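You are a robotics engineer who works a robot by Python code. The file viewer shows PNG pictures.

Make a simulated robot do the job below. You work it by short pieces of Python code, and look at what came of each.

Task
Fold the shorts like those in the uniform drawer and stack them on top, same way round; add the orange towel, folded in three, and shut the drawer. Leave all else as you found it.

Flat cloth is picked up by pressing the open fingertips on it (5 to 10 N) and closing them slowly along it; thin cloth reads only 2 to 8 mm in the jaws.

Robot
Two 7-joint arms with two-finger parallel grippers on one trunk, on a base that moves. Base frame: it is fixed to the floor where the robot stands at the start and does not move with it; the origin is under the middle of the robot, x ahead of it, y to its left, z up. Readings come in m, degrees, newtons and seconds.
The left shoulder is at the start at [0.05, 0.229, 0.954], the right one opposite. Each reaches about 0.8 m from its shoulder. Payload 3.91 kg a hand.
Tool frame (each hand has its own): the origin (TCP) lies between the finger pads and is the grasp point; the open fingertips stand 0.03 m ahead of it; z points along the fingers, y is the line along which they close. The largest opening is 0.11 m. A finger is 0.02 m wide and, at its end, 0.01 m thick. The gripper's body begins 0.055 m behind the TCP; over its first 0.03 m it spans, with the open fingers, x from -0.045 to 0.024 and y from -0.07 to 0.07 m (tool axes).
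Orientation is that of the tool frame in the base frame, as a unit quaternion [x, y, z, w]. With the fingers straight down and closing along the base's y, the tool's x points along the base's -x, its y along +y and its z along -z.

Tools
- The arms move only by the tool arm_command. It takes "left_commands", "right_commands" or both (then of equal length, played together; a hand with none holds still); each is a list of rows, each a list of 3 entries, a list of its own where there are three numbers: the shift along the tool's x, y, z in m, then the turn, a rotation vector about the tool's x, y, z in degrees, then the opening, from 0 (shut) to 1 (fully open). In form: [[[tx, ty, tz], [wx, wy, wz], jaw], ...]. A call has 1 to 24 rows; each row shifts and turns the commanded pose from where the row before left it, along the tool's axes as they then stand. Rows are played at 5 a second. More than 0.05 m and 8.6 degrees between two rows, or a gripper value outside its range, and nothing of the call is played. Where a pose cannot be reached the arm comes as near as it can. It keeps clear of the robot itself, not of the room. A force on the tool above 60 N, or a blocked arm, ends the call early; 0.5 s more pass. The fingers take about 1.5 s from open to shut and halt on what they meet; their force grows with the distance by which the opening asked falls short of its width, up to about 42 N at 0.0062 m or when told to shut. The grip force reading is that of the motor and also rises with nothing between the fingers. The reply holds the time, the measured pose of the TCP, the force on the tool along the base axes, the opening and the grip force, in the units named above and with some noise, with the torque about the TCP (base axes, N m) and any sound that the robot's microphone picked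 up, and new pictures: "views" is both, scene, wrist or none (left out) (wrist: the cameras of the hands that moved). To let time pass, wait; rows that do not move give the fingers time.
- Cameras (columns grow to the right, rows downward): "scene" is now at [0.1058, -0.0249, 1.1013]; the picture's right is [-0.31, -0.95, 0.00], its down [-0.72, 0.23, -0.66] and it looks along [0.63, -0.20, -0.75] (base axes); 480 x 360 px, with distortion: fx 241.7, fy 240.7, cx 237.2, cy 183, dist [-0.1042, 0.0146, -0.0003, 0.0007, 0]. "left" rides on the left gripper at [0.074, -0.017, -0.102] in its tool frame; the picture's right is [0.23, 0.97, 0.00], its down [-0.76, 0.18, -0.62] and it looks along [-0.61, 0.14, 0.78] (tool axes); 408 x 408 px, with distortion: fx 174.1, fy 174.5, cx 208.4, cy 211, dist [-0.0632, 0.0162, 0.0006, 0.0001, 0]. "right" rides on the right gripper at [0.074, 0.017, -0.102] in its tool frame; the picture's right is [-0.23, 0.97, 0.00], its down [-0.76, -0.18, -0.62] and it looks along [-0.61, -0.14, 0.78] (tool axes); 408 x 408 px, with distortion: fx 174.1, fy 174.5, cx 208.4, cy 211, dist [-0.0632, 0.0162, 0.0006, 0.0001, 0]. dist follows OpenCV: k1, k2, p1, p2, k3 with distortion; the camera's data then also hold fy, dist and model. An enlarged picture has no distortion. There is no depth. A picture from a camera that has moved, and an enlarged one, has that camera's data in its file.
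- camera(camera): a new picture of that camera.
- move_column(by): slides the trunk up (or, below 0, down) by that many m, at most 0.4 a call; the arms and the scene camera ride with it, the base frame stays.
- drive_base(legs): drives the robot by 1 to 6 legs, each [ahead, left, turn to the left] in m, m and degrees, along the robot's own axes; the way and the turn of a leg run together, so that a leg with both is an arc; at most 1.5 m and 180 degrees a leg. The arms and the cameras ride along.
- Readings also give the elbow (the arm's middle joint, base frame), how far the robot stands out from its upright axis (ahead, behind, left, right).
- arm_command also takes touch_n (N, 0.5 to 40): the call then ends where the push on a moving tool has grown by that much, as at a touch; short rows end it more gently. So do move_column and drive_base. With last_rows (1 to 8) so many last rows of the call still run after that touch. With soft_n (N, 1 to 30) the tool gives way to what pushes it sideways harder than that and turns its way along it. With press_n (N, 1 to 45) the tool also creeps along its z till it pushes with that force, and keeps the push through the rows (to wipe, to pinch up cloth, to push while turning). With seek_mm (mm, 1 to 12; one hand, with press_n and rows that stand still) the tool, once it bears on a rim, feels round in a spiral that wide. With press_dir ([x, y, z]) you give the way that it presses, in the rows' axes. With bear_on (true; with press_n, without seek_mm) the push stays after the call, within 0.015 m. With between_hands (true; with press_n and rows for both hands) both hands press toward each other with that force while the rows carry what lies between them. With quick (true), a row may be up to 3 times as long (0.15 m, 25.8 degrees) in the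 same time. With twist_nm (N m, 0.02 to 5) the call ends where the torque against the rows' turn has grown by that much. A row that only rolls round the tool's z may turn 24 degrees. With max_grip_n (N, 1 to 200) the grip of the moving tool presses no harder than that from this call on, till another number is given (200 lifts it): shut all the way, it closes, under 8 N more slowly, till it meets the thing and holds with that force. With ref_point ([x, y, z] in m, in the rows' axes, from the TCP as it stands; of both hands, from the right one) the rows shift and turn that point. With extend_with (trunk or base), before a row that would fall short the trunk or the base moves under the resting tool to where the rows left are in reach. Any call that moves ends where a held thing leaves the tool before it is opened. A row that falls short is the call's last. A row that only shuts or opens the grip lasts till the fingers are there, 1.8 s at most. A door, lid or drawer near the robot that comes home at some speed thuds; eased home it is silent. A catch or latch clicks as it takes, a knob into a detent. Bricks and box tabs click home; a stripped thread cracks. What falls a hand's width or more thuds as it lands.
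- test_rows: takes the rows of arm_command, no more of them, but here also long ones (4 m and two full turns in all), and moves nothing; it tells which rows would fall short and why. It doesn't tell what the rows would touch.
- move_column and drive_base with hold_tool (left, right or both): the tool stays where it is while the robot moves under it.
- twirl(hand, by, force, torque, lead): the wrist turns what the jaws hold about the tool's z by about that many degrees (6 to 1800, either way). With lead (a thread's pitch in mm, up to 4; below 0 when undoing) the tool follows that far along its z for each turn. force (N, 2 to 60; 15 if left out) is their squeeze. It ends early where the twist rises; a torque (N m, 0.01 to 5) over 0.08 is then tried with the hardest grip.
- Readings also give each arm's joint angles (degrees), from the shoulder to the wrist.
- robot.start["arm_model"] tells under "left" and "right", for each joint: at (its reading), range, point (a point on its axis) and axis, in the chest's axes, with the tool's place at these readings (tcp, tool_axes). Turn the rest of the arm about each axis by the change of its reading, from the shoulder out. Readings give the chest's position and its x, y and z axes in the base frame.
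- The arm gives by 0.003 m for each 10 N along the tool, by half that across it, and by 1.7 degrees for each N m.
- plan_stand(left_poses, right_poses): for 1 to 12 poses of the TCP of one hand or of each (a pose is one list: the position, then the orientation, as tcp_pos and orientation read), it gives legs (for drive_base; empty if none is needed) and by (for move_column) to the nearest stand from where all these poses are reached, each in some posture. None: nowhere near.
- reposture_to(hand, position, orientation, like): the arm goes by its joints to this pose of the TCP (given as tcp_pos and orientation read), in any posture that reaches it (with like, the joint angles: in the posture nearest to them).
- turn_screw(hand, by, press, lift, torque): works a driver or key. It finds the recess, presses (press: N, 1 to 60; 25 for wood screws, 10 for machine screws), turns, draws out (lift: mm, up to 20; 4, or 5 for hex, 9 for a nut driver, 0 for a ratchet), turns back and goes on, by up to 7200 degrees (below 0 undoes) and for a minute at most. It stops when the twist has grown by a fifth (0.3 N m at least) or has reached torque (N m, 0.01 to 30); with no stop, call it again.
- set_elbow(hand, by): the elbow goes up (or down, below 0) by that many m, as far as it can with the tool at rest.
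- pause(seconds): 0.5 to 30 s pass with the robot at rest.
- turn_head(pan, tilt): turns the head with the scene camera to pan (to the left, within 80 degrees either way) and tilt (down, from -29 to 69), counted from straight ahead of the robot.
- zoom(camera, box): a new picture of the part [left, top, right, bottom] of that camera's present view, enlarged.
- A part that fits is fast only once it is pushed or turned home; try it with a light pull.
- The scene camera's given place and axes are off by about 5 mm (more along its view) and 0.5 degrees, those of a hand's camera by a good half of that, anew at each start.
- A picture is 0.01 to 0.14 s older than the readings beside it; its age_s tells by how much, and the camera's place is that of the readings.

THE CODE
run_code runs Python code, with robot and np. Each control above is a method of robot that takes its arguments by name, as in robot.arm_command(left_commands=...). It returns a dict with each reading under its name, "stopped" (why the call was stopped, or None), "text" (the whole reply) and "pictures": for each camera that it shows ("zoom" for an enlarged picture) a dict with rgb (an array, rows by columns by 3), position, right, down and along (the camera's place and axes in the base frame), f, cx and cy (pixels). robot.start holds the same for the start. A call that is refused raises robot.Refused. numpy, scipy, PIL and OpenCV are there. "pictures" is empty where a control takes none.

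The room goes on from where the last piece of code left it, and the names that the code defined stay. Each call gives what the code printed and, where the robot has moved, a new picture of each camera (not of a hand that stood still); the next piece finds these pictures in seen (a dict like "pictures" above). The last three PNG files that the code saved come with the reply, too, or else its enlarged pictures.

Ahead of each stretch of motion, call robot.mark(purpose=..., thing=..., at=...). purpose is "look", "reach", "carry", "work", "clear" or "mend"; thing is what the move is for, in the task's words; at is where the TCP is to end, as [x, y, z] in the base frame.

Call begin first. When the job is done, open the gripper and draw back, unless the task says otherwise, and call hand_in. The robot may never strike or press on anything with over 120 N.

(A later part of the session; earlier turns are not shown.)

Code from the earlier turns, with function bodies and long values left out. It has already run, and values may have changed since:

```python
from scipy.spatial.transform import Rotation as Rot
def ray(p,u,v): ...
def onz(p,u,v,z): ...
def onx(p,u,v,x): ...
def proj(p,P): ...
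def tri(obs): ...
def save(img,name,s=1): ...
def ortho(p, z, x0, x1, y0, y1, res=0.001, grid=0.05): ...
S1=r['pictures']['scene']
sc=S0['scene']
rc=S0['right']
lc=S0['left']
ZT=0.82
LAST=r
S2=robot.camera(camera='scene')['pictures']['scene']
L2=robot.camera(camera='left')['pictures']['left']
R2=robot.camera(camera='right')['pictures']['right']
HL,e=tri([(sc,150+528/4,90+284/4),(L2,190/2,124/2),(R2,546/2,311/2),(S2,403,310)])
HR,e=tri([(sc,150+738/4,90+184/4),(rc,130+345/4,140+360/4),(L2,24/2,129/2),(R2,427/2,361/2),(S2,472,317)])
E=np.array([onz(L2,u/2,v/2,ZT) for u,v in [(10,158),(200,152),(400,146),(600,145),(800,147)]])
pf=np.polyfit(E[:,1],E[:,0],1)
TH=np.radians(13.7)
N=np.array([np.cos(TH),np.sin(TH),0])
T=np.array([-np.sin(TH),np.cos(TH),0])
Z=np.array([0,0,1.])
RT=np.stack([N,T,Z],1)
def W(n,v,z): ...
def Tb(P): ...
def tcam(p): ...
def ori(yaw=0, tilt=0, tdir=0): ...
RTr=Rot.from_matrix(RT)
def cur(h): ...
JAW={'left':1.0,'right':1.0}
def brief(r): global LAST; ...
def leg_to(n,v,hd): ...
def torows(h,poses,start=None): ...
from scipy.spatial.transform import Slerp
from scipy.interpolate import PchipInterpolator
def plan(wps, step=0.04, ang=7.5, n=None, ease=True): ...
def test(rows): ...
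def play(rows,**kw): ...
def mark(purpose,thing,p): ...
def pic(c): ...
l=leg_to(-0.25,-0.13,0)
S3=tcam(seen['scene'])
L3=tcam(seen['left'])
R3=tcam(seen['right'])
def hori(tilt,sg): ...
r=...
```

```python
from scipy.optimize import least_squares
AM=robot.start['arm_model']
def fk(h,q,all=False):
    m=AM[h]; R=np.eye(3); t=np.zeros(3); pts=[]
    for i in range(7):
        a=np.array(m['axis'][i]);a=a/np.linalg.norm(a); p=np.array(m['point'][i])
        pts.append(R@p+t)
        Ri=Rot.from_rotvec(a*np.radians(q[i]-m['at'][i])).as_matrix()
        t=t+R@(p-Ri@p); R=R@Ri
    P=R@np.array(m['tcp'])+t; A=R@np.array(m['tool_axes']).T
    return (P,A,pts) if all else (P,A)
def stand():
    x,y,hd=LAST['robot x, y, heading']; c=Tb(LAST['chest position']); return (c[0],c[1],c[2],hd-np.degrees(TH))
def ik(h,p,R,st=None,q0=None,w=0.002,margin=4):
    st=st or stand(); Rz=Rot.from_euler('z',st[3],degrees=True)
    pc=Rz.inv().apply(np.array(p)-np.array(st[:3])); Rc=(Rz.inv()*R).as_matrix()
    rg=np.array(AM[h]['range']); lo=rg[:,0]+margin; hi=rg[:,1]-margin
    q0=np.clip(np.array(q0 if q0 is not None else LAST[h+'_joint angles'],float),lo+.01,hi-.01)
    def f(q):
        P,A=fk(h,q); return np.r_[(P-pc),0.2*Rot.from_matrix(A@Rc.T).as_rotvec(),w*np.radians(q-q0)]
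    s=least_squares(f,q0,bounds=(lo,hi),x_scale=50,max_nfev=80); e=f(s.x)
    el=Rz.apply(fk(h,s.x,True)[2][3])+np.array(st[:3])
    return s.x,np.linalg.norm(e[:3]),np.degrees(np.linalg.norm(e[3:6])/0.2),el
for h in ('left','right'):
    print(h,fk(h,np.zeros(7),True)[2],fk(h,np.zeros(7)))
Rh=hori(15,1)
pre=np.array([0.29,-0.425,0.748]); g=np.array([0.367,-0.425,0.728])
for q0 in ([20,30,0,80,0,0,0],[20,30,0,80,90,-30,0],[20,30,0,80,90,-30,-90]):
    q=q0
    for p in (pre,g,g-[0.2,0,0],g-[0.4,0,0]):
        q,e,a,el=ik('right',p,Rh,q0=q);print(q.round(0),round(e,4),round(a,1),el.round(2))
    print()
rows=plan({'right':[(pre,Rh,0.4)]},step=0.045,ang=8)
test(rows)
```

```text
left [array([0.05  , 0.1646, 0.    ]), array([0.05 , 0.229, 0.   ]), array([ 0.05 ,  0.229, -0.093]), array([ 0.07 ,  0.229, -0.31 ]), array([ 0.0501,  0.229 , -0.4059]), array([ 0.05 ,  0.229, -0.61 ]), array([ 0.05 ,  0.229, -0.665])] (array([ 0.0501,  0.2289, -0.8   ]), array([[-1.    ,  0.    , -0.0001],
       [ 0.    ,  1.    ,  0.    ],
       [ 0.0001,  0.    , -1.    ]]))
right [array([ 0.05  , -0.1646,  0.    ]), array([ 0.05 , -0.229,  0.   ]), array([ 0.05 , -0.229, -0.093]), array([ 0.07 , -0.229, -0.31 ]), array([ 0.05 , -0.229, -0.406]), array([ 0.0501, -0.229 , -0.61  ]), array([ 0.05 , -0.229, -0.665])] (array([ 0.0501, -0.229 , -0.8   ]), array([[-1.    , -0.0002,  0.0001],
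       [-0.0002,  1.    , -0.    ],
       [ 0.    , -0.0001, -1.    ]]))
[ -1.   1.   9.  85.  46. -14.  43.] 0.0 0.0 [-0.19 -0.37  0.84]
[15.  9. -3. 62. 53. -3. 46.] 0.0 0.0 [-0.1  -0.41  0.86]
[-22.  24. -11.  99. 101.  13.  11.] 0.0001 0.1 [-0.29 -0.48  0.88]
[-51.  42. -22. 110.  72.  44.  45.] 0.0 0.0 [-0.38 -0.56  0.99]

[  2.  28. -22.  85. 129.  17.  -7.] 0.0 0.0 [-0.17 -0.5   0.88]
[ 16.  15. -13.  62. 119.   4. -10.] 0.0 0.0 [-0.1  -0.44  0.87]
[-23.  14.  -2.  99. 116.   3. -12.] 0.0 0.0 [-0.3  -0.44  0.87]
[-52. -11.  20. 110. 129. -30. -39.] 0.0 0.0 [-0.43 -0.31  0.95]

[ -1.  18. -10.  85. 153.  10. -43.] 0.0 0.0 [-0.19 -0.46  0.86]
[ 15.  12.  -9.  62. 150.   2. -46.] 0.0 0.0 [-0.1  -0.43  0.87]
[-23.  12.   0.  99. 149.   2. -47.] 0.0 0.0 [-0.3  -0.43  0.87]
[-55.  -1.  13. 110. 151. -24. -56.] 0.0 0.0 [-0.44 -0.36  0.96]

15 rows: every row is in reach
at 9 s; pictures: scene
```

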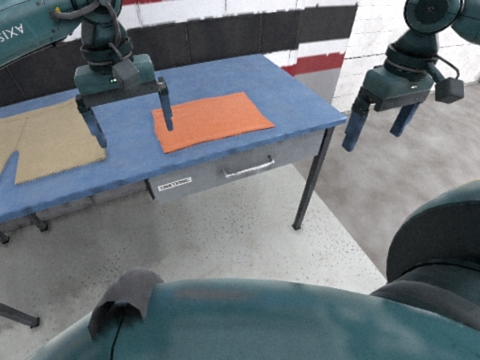

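```python
mark('reach','uniform drawer handle',(0.367,-0.425,0.728))
r=play(rows,views='both')
R4=tcam(r['pictures']['right']); S4=tcam(r['pictures']['scene'])
save(R4['rgb'],'a.png',2.5)
```

```text
t 12.2 stop=None base=[-0.2107, -0.1851, 13.1] (n,v)=[-0.2485 -0.1299] chest z 1.154
 l p=[ 0.2462 -0.1303  1.0703] z=[ 0.  0. -1.] y=[0.01 1.   0.  ] F=[-0.3  0.2 -0.1] w=0.1101 g=0.1 q=[103, 11, -89, 75, -79, 96, -115] el=[0.1  0.13 1.22]
 r p=[ 0.2901 -0.4253  0.7472] z=[ 0.97  0.   -0.26] y=[ 0.26 -0.    0.97] F=[-0.3 -0.4  0.7] w=0.0429 g=0.1 q=[-1, 14, -5, 85, -4, -8, 109] el=[-0.19 -0.44  0.85]
right joints allow a turn about the tool's z of: [130.0, -360.0]
at 12 s; pictures: scene, right, a.png
```

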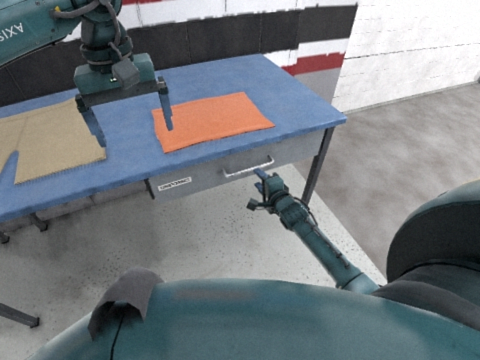

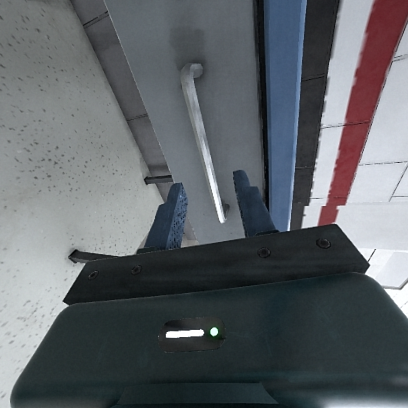

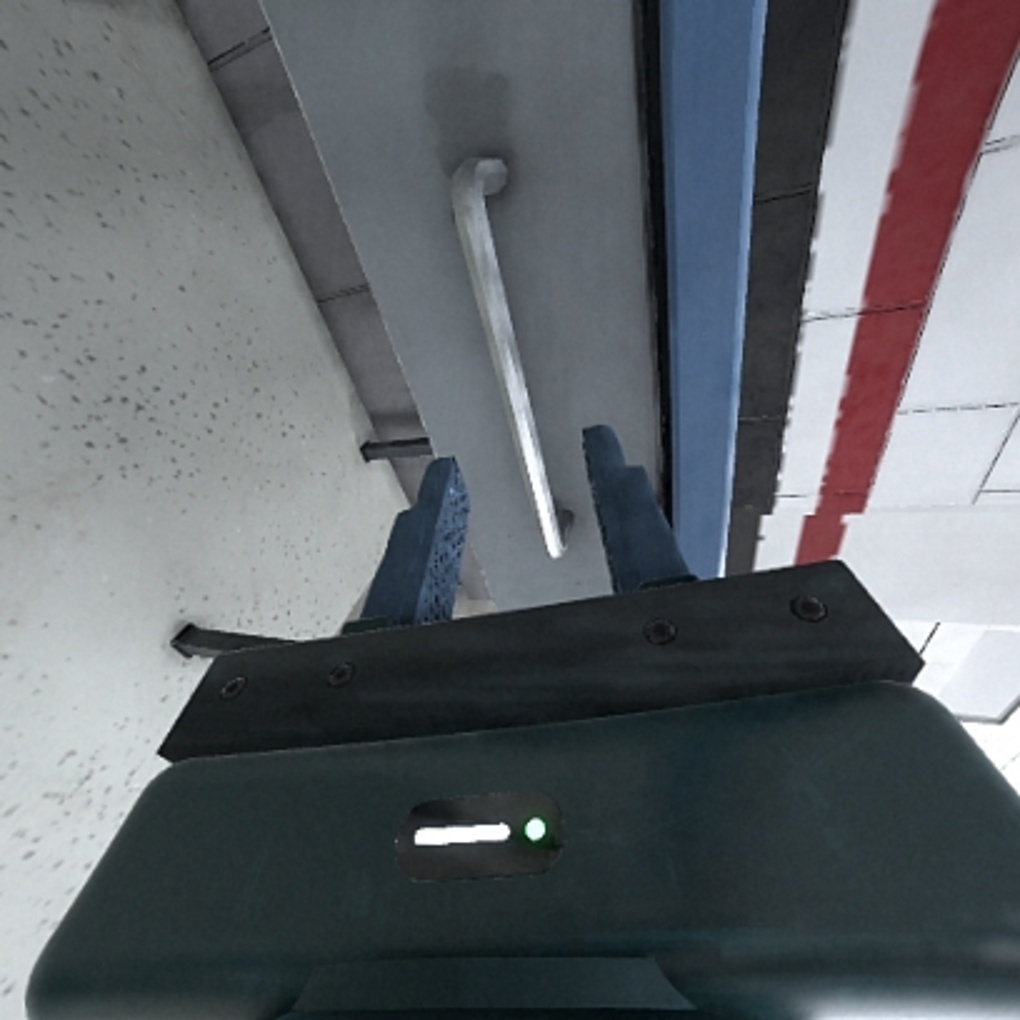

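```python
tL2=tcam(L2);tR2=tcam(R2);tS2=tcam(S2);tsc=tcam(sc)
print('L bend',tri([(R4,467/2.5,190/2.5),(tL2,190/2,124/2),(tR2,546/2,311/2),(L3,122,152)]))
print('R bend',tri([(R4,556/2.5,550/2.5),(tL2,24/2,129/2),(tR2,427/2,361/2),(L3,52,140)]))
for uv in [(470,210),(510,370),(553,540)]: print(onx(R4,uv[0]/2.5,uv[1]/2.5,0.378))
print('mount',onx(R4,492/2.5,175/2.5,0.41),onx(R4,563/2.5,523/2.5,0.41))
print('front top/bottom',onx(R4,645/2.5,200/2.5,0.41),onx(R4,340/2.5,200/2.5,0.41),'table top/bottom',onx(R4,757/2.5,200/2.5,0.4035),onx(R4,678/2.5,200/2.5,0.4035))
```

```text
L bend (array([ 0.3801, -0.3399,  0.7197]), [0.006857427073728371, 0.0016682865215227986, 0.0013642718093955565, 0.004666842735099714])
R bend (array([ 0.3782, -0.5139,  0.7221]), [0.007254121551161991, 0.0033734835689437134, 0.002578499402374754, 0.003942988952559427])
[ 0.378  -0.3527  0.7218]
[ 0.378  -0.4141  0.7217]
[ 0.378  -0.5154  0.7222]
mount [ 0.41   -0.3431  0.7228] [ 0.41   -0.5289  0.7197]
front top/bottom [ 0.41   -0.3649  0.7823] [ 0.41   -0.3343  0.6488] table top/bottom [ 0.4035 -0.3725  0.8219] [ 0.4035 -0.367   0.7945]
at 12 s; pictures: none, as the robot has not moved
```

```python
g=np.array([0.369,-0.425,0.7245])
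rows=plan({'right':[(g,Rh,0.3)]},step=0.022)
rows['right']+= [[[0,0,0],[0,0,0],0.0]]
r=play(rows,views='wrist')
```

```text
t 14.9 stop=None base=[-0.2108, -0.1851, 13.1] (n,v)=[-0.2486 -0.1299] chest z 1.154
 l p=[ 0.2469 -0.1306  1.07  ] z=[ 0.  0. -1.] y=[0.01 1.   0.  ] F=[-0.2 -0.  -0.1] w=0.1101 g=0.0 q=[103, 11, -89, 75, -79, 96, -116] el=[0.1  0.13 1.22]
 r p=[ 0.3682 -0.4243  0.7229] z=[ 0.96 -0.   -0.26] y=[0.26 0.   0.96] F=[-5.4  1.2 -3.3] w=0.0118 g=42.2 q=[16, 11, -7, 61, -4, -1, 107] el=[-0.1  -0.42  0.86]
right joints allow a turn about the tool's z of: [170.0, -360.0]
at 15 s; pictures: scene, right
```

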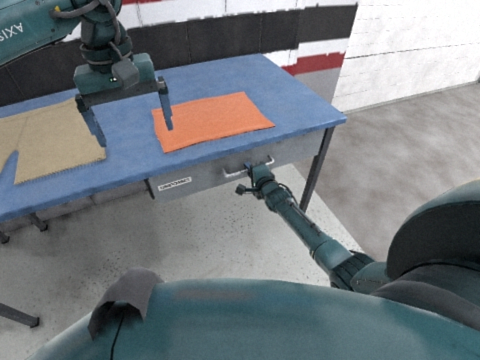

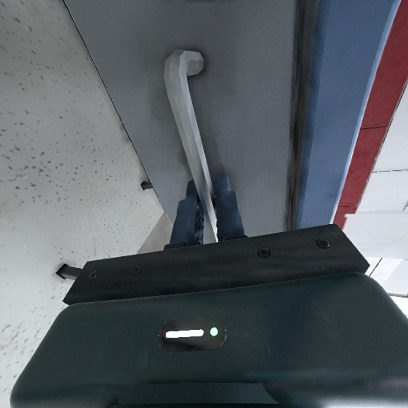

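```python
p,R=cur('right')
mark('work','uniform drawer',(p[0]-0.28,p[1],p[2]))
ds=np.cumsum([0.005,0.01,0.015]+[0.02]*11+[0.015,0.01,0.005])
rows={'right':torows('right',[(p-[d,0,0],R,0.0) for d in ds])}
r=play(rows,soft_n=8,views='both')
save(r['pictures']['scene']['rgb'],'a.png',2)
```

```text
t 18.8 stop=None base=[-0.2107, -0.1852, 13.0] (n,v)=[-0.2486 -0.13  ] chest z 1.154
 l p=[ 0.2473 -0.131   1.0694] z=[ 0.  0. -1.] y=[0.01 1.   0.  ] F=[ 0.1 -0.1 -0.1] w=0.1101 g=0.1 q=[103, 11, -89, 75, -79, 96, -115] el=[0.1  0.13 1.22]
 r p=[ 0.0946 -0.4273  0.7259] z=[ 0.97 -0.01 -0.26] y=[0.26 0.   0.97] F=[ 7.3 -5.7 -5.8] w=0.0118 g=41.8 q=[-36, 10, 4, 106, -1, 5, 101] el=[-0.36 -0.42  0.89]
right joints allow a turn about the tool's z of: [140.0, -150.0]
at 19 s; pictures: scene, right, a.png
```

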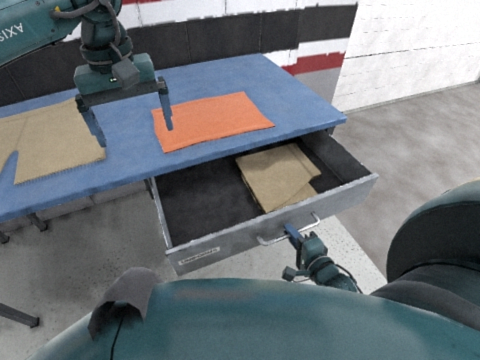

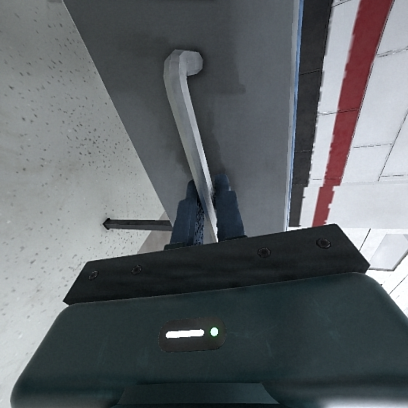

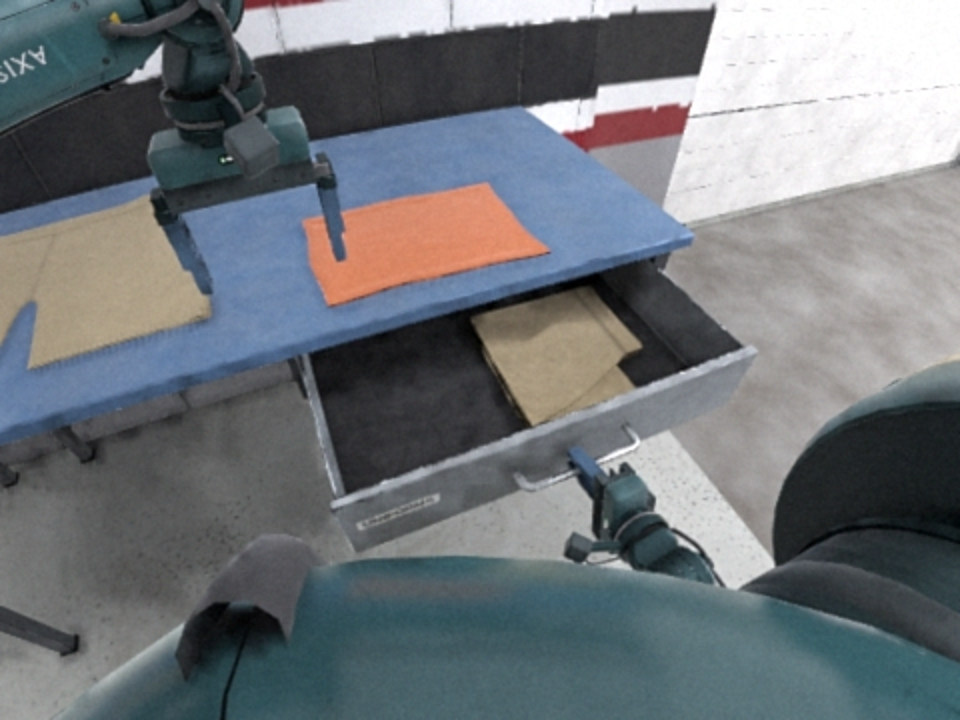

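```python
S5=tcam(r['pictures']['scene'])
z=robot.zoom(camera='scene',box=[220,130,340,220]); Z5=tcam(z['pictures']['zoom'])
save(Z5['rgb'],'a.png',2)
save(ortho(Z5,0.69,0.1,0.55,-0.8,-0.3,res=0.0006),'b.png')
save(robot.camera(camera='left')['pictures']['left']['rgb'],'c.png',2)
```

```text
at 19 s; pictures: a.png, b.png, c.png
```

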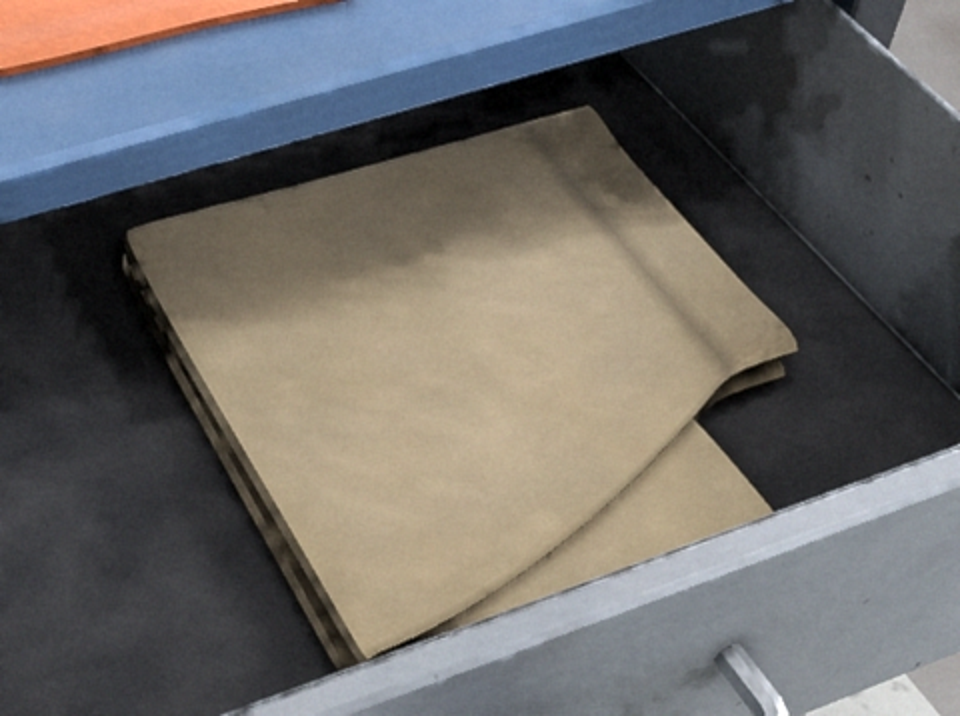

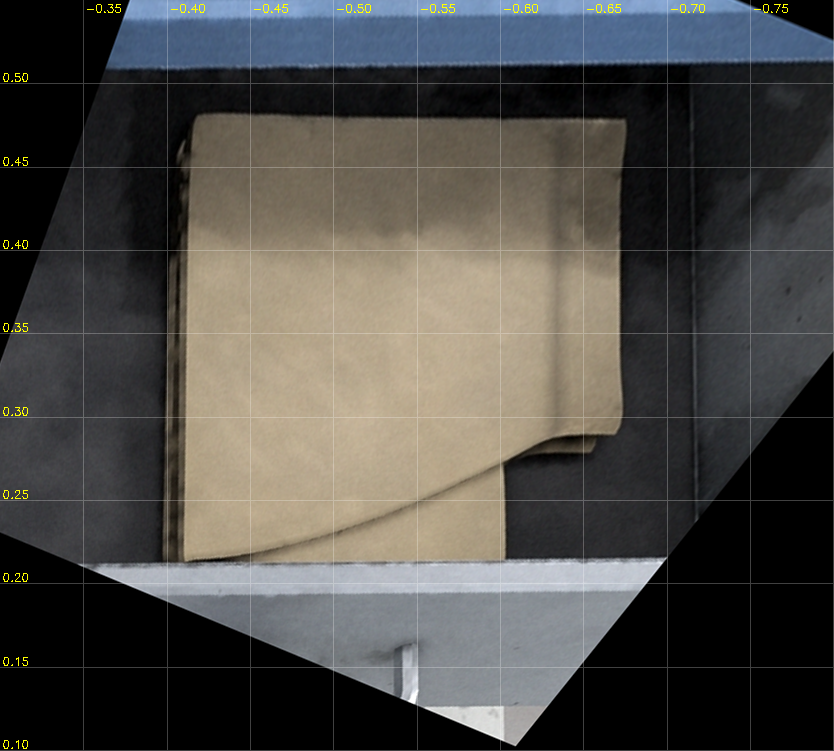

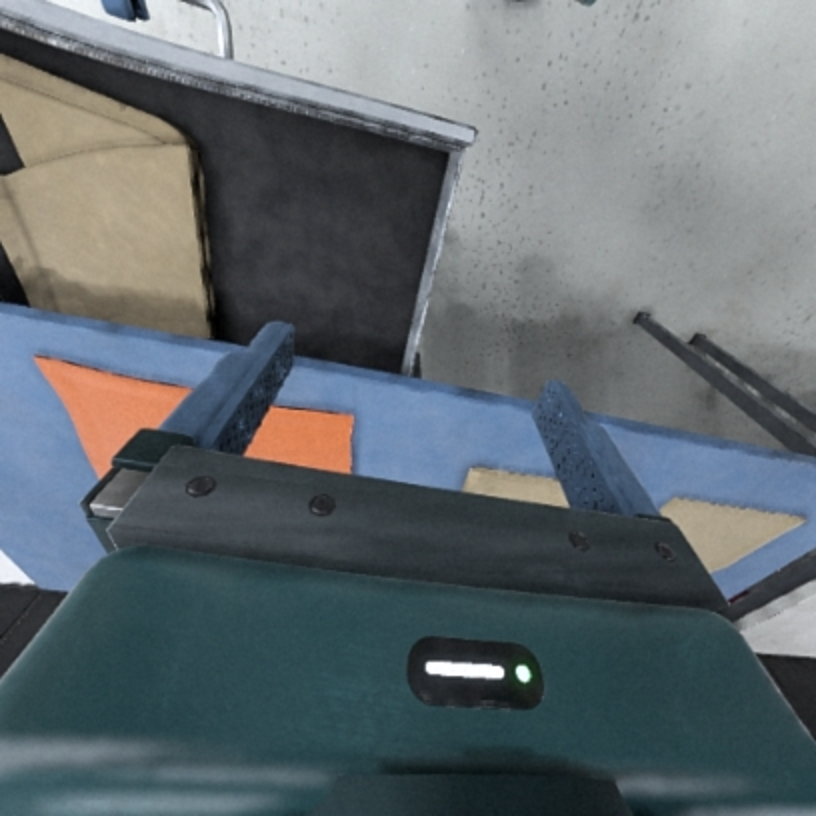

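```python
L5=pic('left')
print('knee1',tri([(R3,280,38),(L5,260,2)]),'knee2',tri([(R3,364,13),(L5,294,2)]))
print('stack corner',tri([(Z5,365/2,657/2),(L5,187/2,143/2)]))
print('notch',tri([(Z5,695/2,418/2),(L5,25/2,168/2)]))
print('front corner',tri([(S5,333/2,503/2),(L5,476/2,131/2)]))
print(LAST['stands out'])
p,R=cur('right')
test({'right':torows('right',[(p-[d,0,0],R,0.0) for d in (0.04,0.08,0.12,0.16,0.2)])})
z=robot.zoom(camera='left',box=[0,10,180,190]); Z6=tcam(z['pictures']['zoom']); save(Z6['rgb'],'a.png',2)
save(ortho(L5,0.685,0.1,0.55,-0.8,-0.1,res=0.0008),'b.png')
```

```text
knee1 (array([-0.1464, -0.0036, -0.1851]), [0.07351404005871039, 0.07351404005871036]) knee2 (array([-0.0794,  0.0865,  0.2818]), [0.019998887152531192, 0.019998887152531175])
stack corner (array([ 0.2181, -0.4097,  0.6792]), [0.004810166867704675, 0.0048101668677047104])
notch (array([ 0.2856, -0.6156,  0.6659]), [0.0035439670133151887, 0.0035439670133151193])
front corner (array([ 0.1459, -0.1045,  0.791 ]), [0.004971594022734864, 0.00497159402273488])
[0.54, 0.3, 0.33, 0.34]
5 rows: every row is in reach
at 19 s; pictures: scene, a.png, b.png
```

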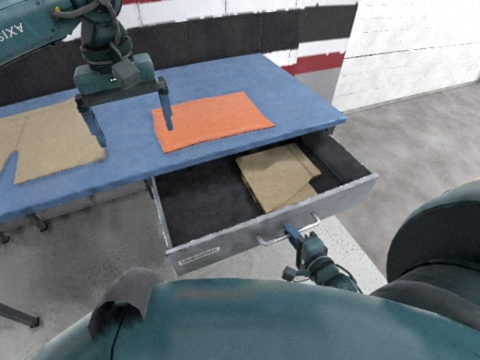

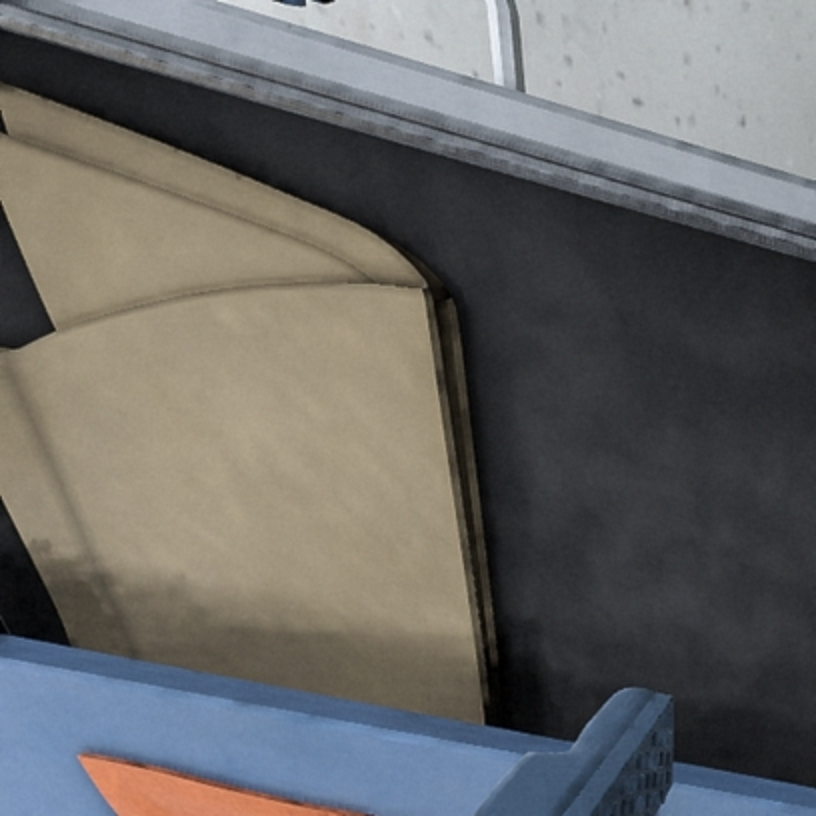

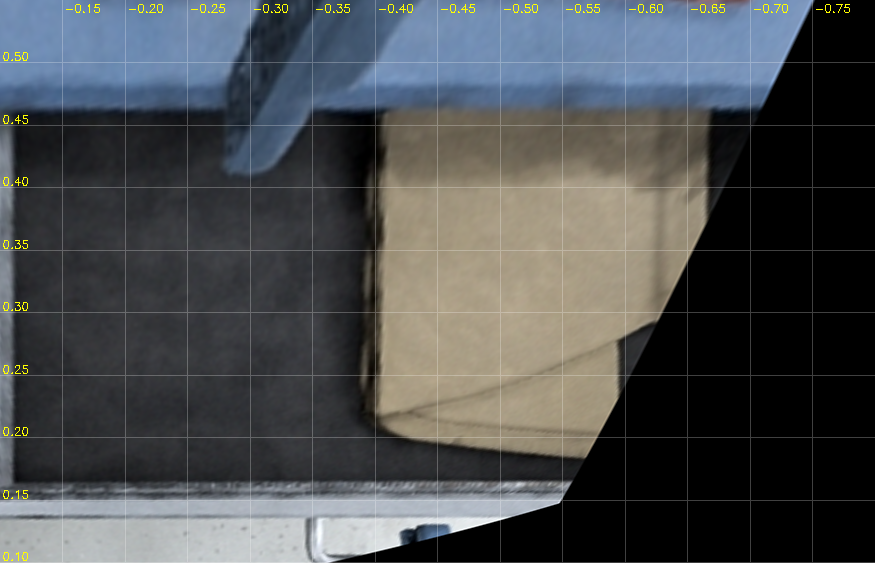

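```python
o,d=ray(R3,280,38)
for v in (-0.28,-0.23,-0.2): print(o+d*(v-o[1])/d[1])
p,R=cur('right')
mark('work','uniform drawer',(p[0]-0.13,p[1],p[2]))
rows={'right':torows('right',[(p-[d,d*0.01,0],R,0.0) for d in np.arange(0.01,0.131,0.01)])}
r=play(rows,touch_n=12,views='both')
save(r['pictures']['scene']['rgb'],'a.png',2)
```

```text
[-0.0514 -0.28    0.4801]
[-0.0622 -0.23    0.3267]
[-0.0687 -0.2     0.2346]
t 23.8 stop=stopped in row 12 (right hand): the force on the tool changed by as much as was asked; the commanded pose now lies on the row's line, as far along as the tool got base=[-0.2108, -0.1852, 13.0] (n,v)=[-0.2487 -0.13  ] chest z 1.153
 l p=[ 0.2464 -0.1306  1.0702] z=[ 0.  0. -1.] y=[0.01 1.   0.  ] F=[-0.2  0.  -0.1] w=0.1101 g=0.0 q=[103, 11, -89, 75, -79, 96, -115] el=[0.1  0.13 1.22]
 r p=[-0.0058 -0.4274  0.7267] z=[ 0.97 -0.   -0.25] y=[0.25 0.   0.97] F=[ 0.6 -3.3 -3. ] w=0.0118 g=41.9 q=[-52, 8, 6, 110, 1, 18, 99] el=[-0.43 -0.41  0.95]
right joints allow a turn about the tool's z of: [130.0, -20.0]
stopped in row 12 (right hand): the force on the tool changed by as much as was asked; the commanded pose now lies on the row's line, as far along as the tool got
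at 24 s; pictures: scene, right, a.png
```

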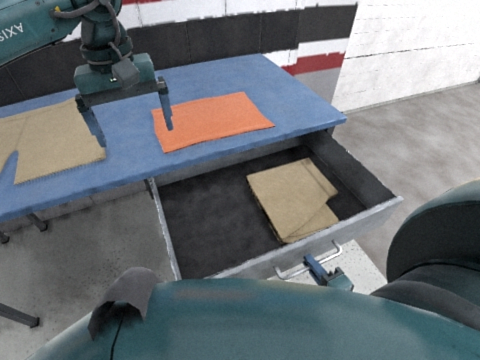

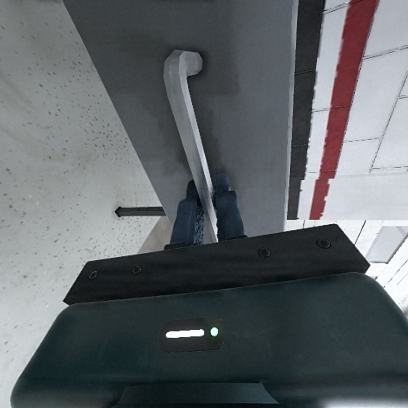

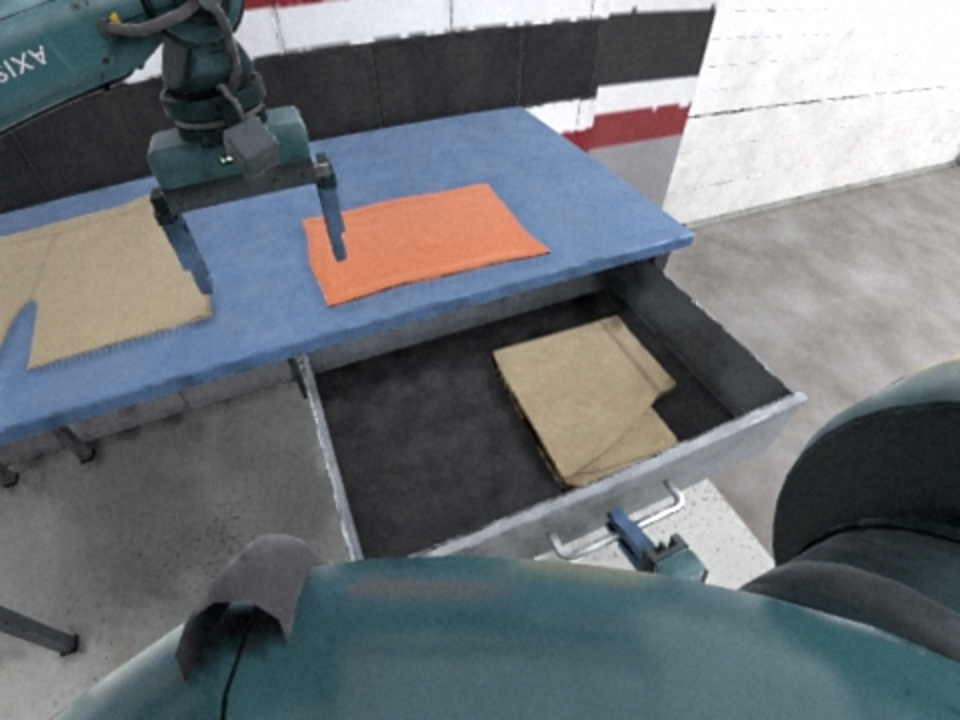

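```python
S7=tcam(r['pictures']['scene'])
Z7=tcam(robot.zoom(camera='scene',box=[235,145,355,255])['pictures']['zoom'])
L7=pic('left')
save(Z7['rgb'],'a.png',2)
save(ortho(Z7,0.678,0.03,0.45,-0.75,-0.33,res=0.0005),'b.png')
save(ortho(tS2,0.824,0.38,1.12,-0.6,0.75,res=0.00125),'c.png')
```

```text
at 24 s; pictures: a.png, b.png, c.png
```

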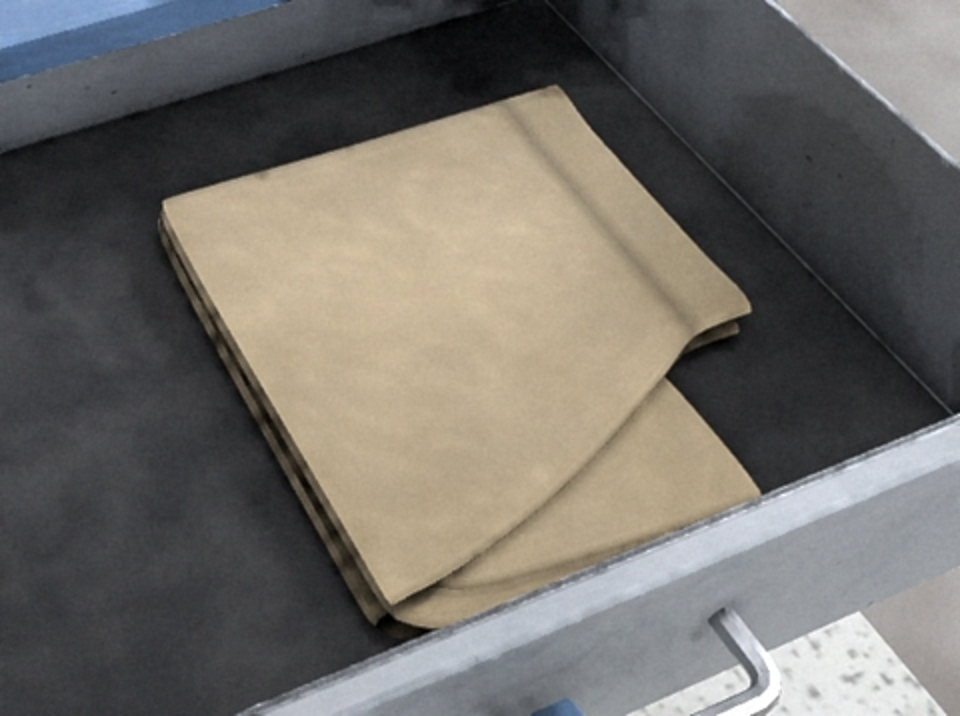

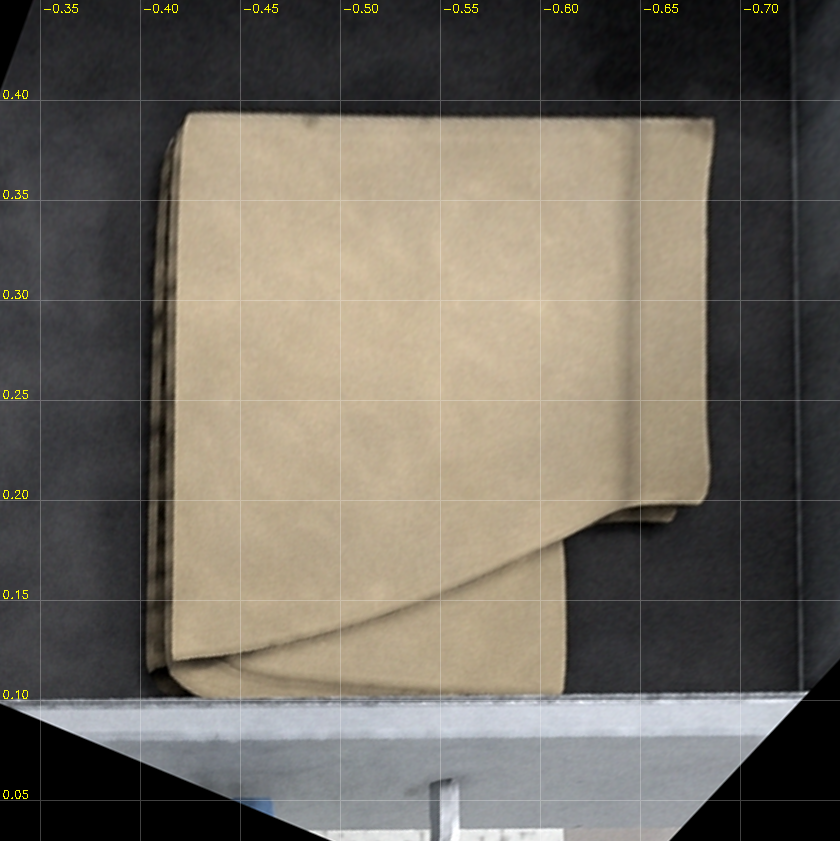

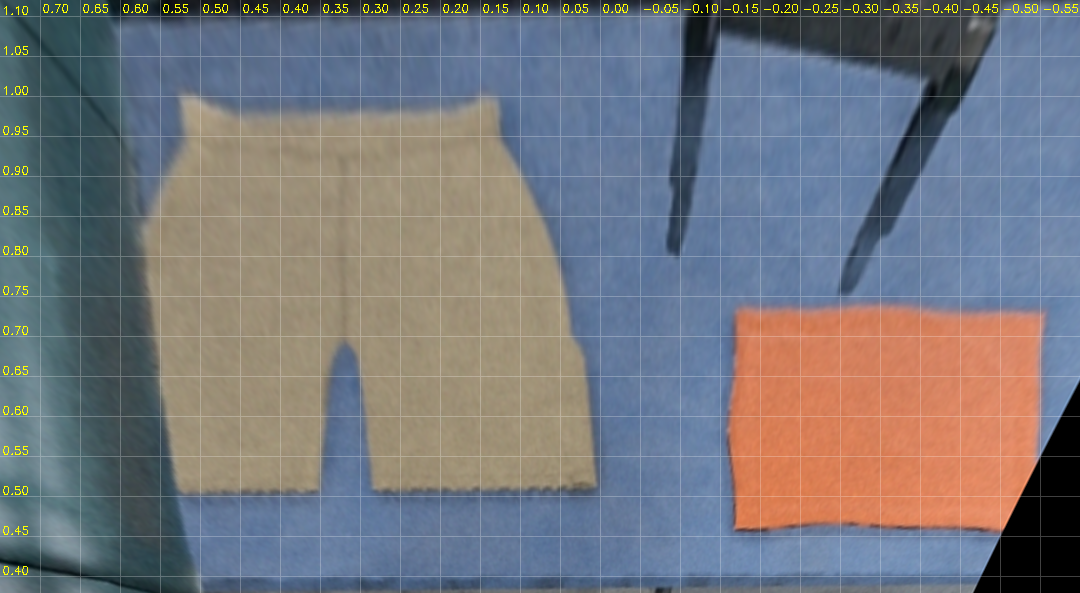

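```python
def zavg(cam,box,k=5):
    ps=[robot.zoom(camera=cam,box=box)['pictures']['zoom'] for _ in range(k)]
    p=tcam(ps[0]); p['rgb']=np.mean([q['rgb'].astype(float) for q in ps],0).astype(np.uint8); return p
def gam(im,g=0.7): return (255*(im/255.)**g).astype(np.uint8)
A=zavg('scene',[262,212,322,257]); B=zavg('scene',[295,175,355,220]); C=zavg('left',[50,0,130,80])
save(gam(A['rgb']),'a.png',2);save(gam(B['rgb']),'b.png',2);save(gam(C['rgb']),'c.png',2)
```

```text
at 24 s; pictures: a.png, b.png, c.png
```

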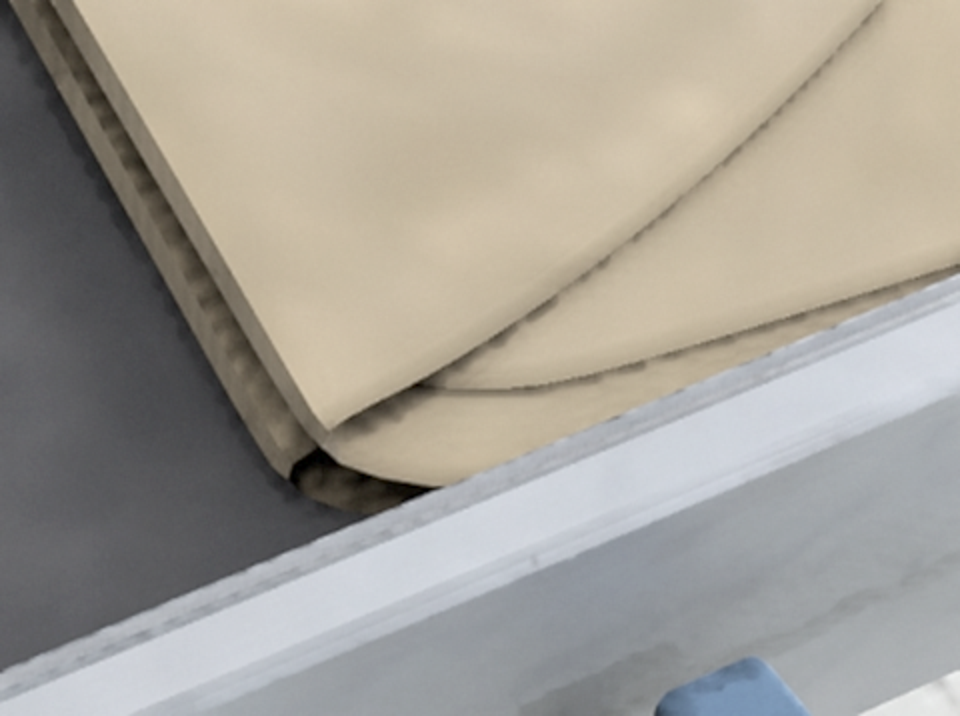

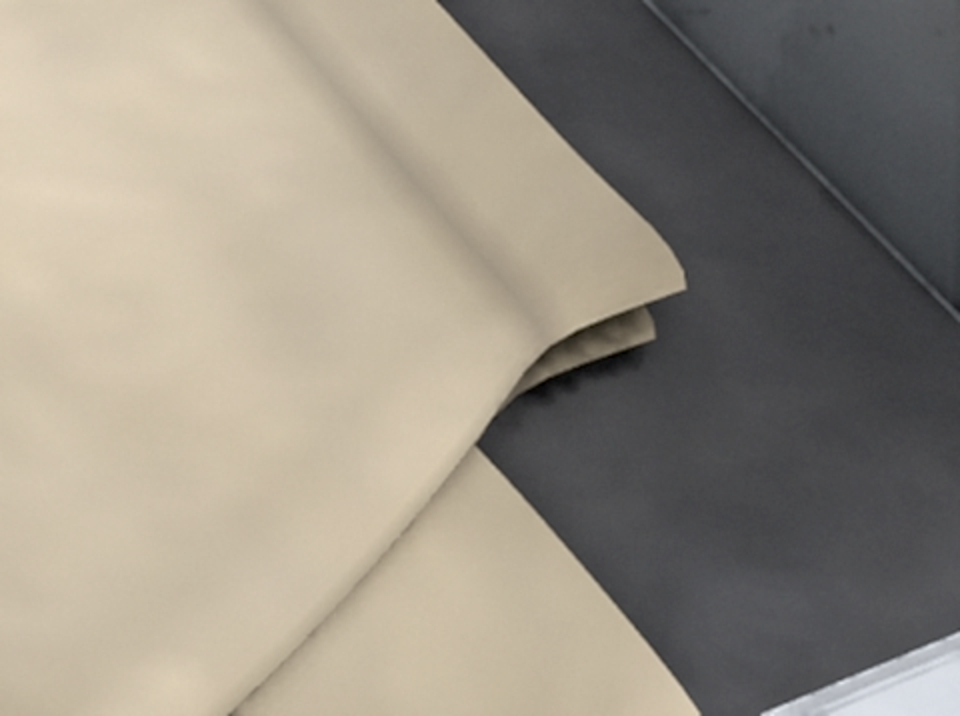

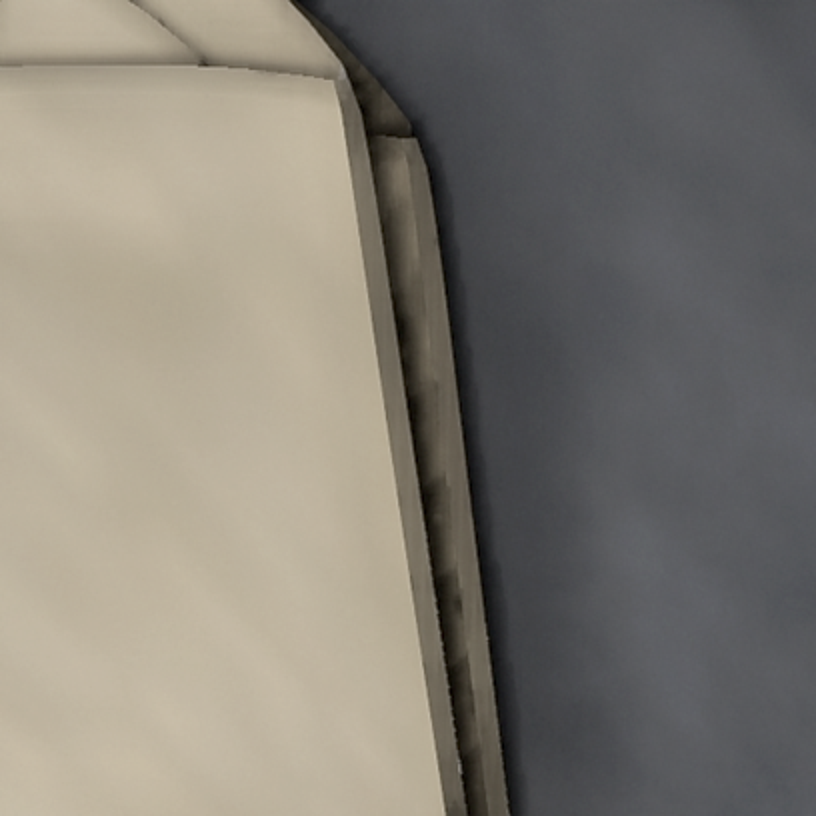

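```python
st=stand();print(st)
for z,tl in ((0.80,45),(0.70,35)):
  for vv in (0.0,0.10):
    Rr=ori(0,tl,180)
    poses=[(np.array([st[0]+0.36,st[1]+vv,z+0.1]),Rr,0.0)]+[(np.array([st[0]+d,st[1]+vv,z]),Rr,0.0) for d in np.arange(0.30,0.05,-0.02)]
    r=robot.test_rows(left_commands=torows('left',poses)); print(z,vv,r['text'])
print('legs',onz(S3,36,324,0),onz(S3,44,229,0),onz(S3,3,242,0),onz(L3,321,158,0),onz(L3,348,169,0),onz(S3,297,229,0))
```

```text
(np.float64(-0.250027054847298), np.float64(-0.13348172850389015), np.float64(1.1535), np.float64(-0.7000000000000011))
0.8 0.0 left hand would fall short: row 11, 12, 13, 14 (row 11: the arm would meet the robot's body; short by 0.012 m and 0.0 degrees; no clear posture reaches the last pose from here; it does with the base -0.1 m ahead and 0.0 to the left; with extend_with the robot looks for a place from which the rows are in reach)
0.8 0.1 left hand would fall short: row 11, 12, 13, 14 (row 11: the arm would meet the robot's body; short by 0.014 m and 0.0 degrees; no clear posture reaches the last pose from here; it does with the base -0.1 m ahead and 0.0 to the left; with extend_with the robot looks for a place from which the rows are in reach)
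0.7 0.0 left hand would fall short: row 8, 9, 10, 11, 12, 13, 14 (row 8: the arm would meet the robot's body; short by 0.008 m and 0.0 degrees; no clear posture reaches the last pose from here; it does with the base -0.1 m ahead and 0.0 to the left and the trunk moved by -0.15; with extend_with the robot looks for a place from which the rows are in reach)
0.7 0.1 left hand would fall short: row 8, 9, 10, 11, 12, 13, 14 (row 8: the arm would meet the robot's body; short by 0.009 m and 0.0 degrees; no clear posture reaches the last pose from here; it does with the base -0.1 m ahead and 0.0 to the left and the trunk moved by -0.15; with extend_with the robot looks for a place from which the rows are in reach)
legs [0.4301 0.7157 0.    ] [1.0474 0.7241 0.    ] [1.0426 1.     0.    ] [0.4455 0.7405 0.    ] [0.4708 0.9966 0.    ] [ 0.4367 -0.8098  0.    ]
at 24 s; pictures: scene
```

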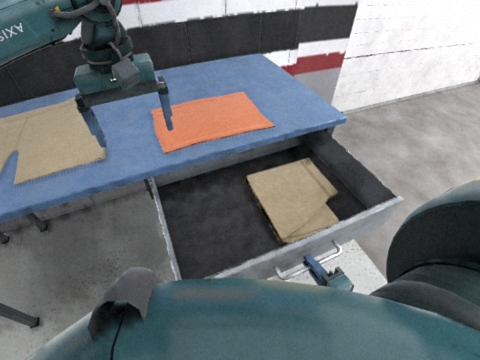

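```python
import re
def probe(z,az,tl=50):
    a=np.radians(az); u=np.array([np.cos(a),np.sin(a),0]); c=np.array([st[0],st[1],0])
    Rr=ori(az*0.6,0,0); Rr=Rot.from_rotvec(np.array([-np.sin(a),np.cos(a),0])*np.radians(tl))*ori(az)
    zt=Rr.as_matrix()[:,2]
    ds=np.arange(0.32,0.03,-0.02)
    poses=[(c+u*0.34+[0,0,z+0.08],Rr,0.0)]+[(c+u*d+[0,0,z]-0.03*zt,Rr,0.0) for d in ds]
    t=robot.test_rows(left_commands=torows('left',poses))['text']
    m=re.search(r'\(row (\d+): ([^;]*); short by ([\d.]+)',t)
    if not m: return t[:60]
    k=int(m.group(1)); return (round(ds[max(k-2,0)]+float(m.group(3))-0.007,3), k, m.group(2))
for az in (0,30,60):
    for z in (0.98,0.92,0.87,0.82,0.77,0.73,0.69):
        print(az,z,probe(z,az,50 if z>0.75 else 35))
```

```text
0 0.98 (np.float64(0.129), 12, "the arm would meet the robot's body")
0 0.92 (np.float64(0.105), 13, "the arm would meet the robot's body")
0 0.87 (np.float64(0.105), 13, "the arm would meet the robot's body")
0 0.82 (np.float64(0.105), 13, "the arm would meet the robot's body")
0 0.77 (np.float64(0.104), 13, "the arm would meet the robot's body")
0 0.73 (np.float64(0.152), 11, "the arm would meet the robot's body")
0 0.69 (np.float64(0.163), 10, "the arm would meet the robot's body")
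30 0.98 (np.float64(0.154), 11, "the arm would meet the robot's body")
30 0.92 (np.float64(0.161), 10, "the arm would meet the robot's body")
30 0.87 (np.float64(0.161), 10, "the arm would meet the robot's body")
30 0.82 (np.float64(0.159), 10, "the arm would meet the robot's body")
30 0.77 (np.float64(0.159), 10, "the arm would meet the robot's body")
30 0.73 (np.float64(0.214), 8, "the arm would meet the robot's body")
30 0.69 (np.float64(0.226), 7, "the arm would meet the robot's body")
60 0.98 (np.float64(0.263), 5, 'joint 4 at its end (1 is at the shoulder)')
60 0.92 (np.float64(0.244), 6, 'joint 4 at its end (1 is at the shoulder)')
60 0.87 (np.float64(0.211), 8, 'joint 4 at its end (1 is at the shoulder)')
60 0.82 (np.float64(0.159), 10, "the arm would meet the robot's body")
60 0.77 (np.float64(0.159), 10, "the arm would meet the robot's body")
60 0.73 (np.float64(0.218), 7, "the arm would meet the robot's body")
60 0.69 (np.float64(0.228), 7, "the arm would meet the robot's body")
at 24 s; pictures: scene
```

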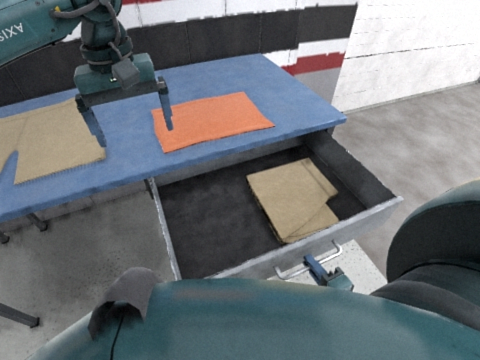

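```python
def rotn(a): return Rot.from_euler('x',a,degrees=True)   # +a: fingers (down) swing toward +v
def show(h,p,R,st,q0):
    q,e,a,el=ik(h,p,R,st,q0); print(' ',h,np.round(p,3),q.round(0),'err',round(e,4),round(a,1),'el',el.round(2)); return q
print(rotn(30).apply([0,0,-1]))
ql=[90,20,-70,50,-80,70,-100]; qr=[80,20,80,60,80,-90,100]
for hd in (-20,-25):
    s0=(0.21,0.44,1.154,hd); s1=(0.21,0.19,1.154,hd); print(hd)
    q=show('left',[0.915,0.50,0.85],ori(0,35,0),s0,ql)
    q=show('left',[0.915,0.445,0.93],ori(0,35,0),s0,q)
    q=show('left',[0.915,0.13,0.86],rotn(35)*ori(0,35,0),s1,q)
    q=show('right',[0.55,0.605,0.855],ori(0),s0,qr)
    q=show('right',[0.55,0.445,1.02],ori(0),s0,q)
    q=show('right',[0.55,0.02,0.86],rotn(45)*ori(0),s1,q)
    q=show('left',[0.71,0.275,0.855],ori(90),s1,ql)
    q=show('right',[0.71,0.10,0.855],ori(90),s1,qr)
p,R=cur('right'); pl,Rl=cur('left'); st=stand()
wr=[(p-0.012*R.apply([0,0,1]),R,0.3),(p+[-0.05,0,0.02],R,0.35),(p+[-0.04,0.02,0.16],Slerp([0,1],Rot.concatenate([R,ori(25)]))(0.45),0.4),(np.array([st[0]+0.33,st[1]-0.2,1.0]),ori(25),0.45)]
rows=plan({'right':wr},step=0.045,ang=8); test(rows)
```

```text
[ 0.     0.5   -0.866]
-20
  left [0.915 0.5   0.85 ] [  78.   39.  -97.   74. -130.   56. -109.] err 0.0 0.0 el [0.63 0.72 1.1 ]
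  left [0.915 0.445 0.93 ] [  85.   34.  -95.   73. -125.   66. -111.] err 0.0 0.0 el [0.64 0.69 1.13]
  left [0.915 0.13  0.86 ] [  76.   -6. -105.   20. -132.   75. -130.] err 0.0002 0.0 el [0.59 0.24 1.08]
  right [0.55  0.605 0.855] [ 62. -19. -90.  82.  62. -83.  80.] err 0.0438 11.8 el [0.46 0.23 1.02]
  right [0.55  0.445 1.02 ] [  81.   -9.  -73.   94.   82. -109.   81.] err 0.0 0.0 el [0.48 0.17 1.11]
  right [0.55 0.02 0.86] [ 39.  35. -54. 103.  90. -75.  30.] err 0.0 0.0 el [ 0.29 -0.26  0.96]
  left [0.71  0.275 0.855] [  72.   54.  -87.  104. -103.   81.  -19.] err 0.0 0.0 el [0.59 0.55 1.09]
  right [0.71  0.1   0.855] [ 83. -19. 143.  49. -77. -70. 168.] err 0.1717 60.0 el [ 0.48 -0.06  1.1 ]
-25
  left [0.915 0.5   0.85 ] [  76.   48.  -96.   80. -132.   58. -107.] err 0.0 0.0 el [0.64 0.73 1.1 ]
  left [0.915 0.445 0.93 ] [  84.   42.  -93.   80. -127.   68. -108.] err 0.0 0.0 el [0.65 0.7  1.13]
  left [0.915 0.13  0.86 ] [  78.    8. -104.   39. -133.   82. -122.] err 0.0 0.0 el [0.63 0.27 1.08]
  right [0.55  0.605 0.855] [ 59. -19. -90.  84.  59. -82.  77.] err 0.0571 15.3 el [0.43 0.22 1.01]
  right [0.55  0.445 1.02 ] [  80.  -15.  -72.   90.   80. -110.   76.] err 0.0 0.0 el [0.46 0.18 1.11]
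  right [0.55 0.02 0.86] [ 40.  27. -53.  98.  88. -81.  28.] err 0.0 0.0 el [ 0.28 -0.23  0.95]
  left [0.71  0.275 0.855] [  71.   62.  -87.  109. -103.   80.  -17.] err 0.0 0.0 el [0.6  0.55 1.1 ]
  right [0.71  0.1   0.855] [ 24. -19. -43.  85. 160.  98. 106.] err 0.067 27.8 el [0.32 0.01 0.9 ]
19 rows: right hand would fall short: row 6, 7, 8, 9, 10, 11, 12, 13, 14, 15, 16, 17, 18, 19 (row 6: the arm would meet the robot's body; short by 0.016 m and 6.0 degrees; another posture of the arm reaches the last pose; with extend_with the robot looks for a place from which the rows are in reach)
at 24 s; pictures: scene
```

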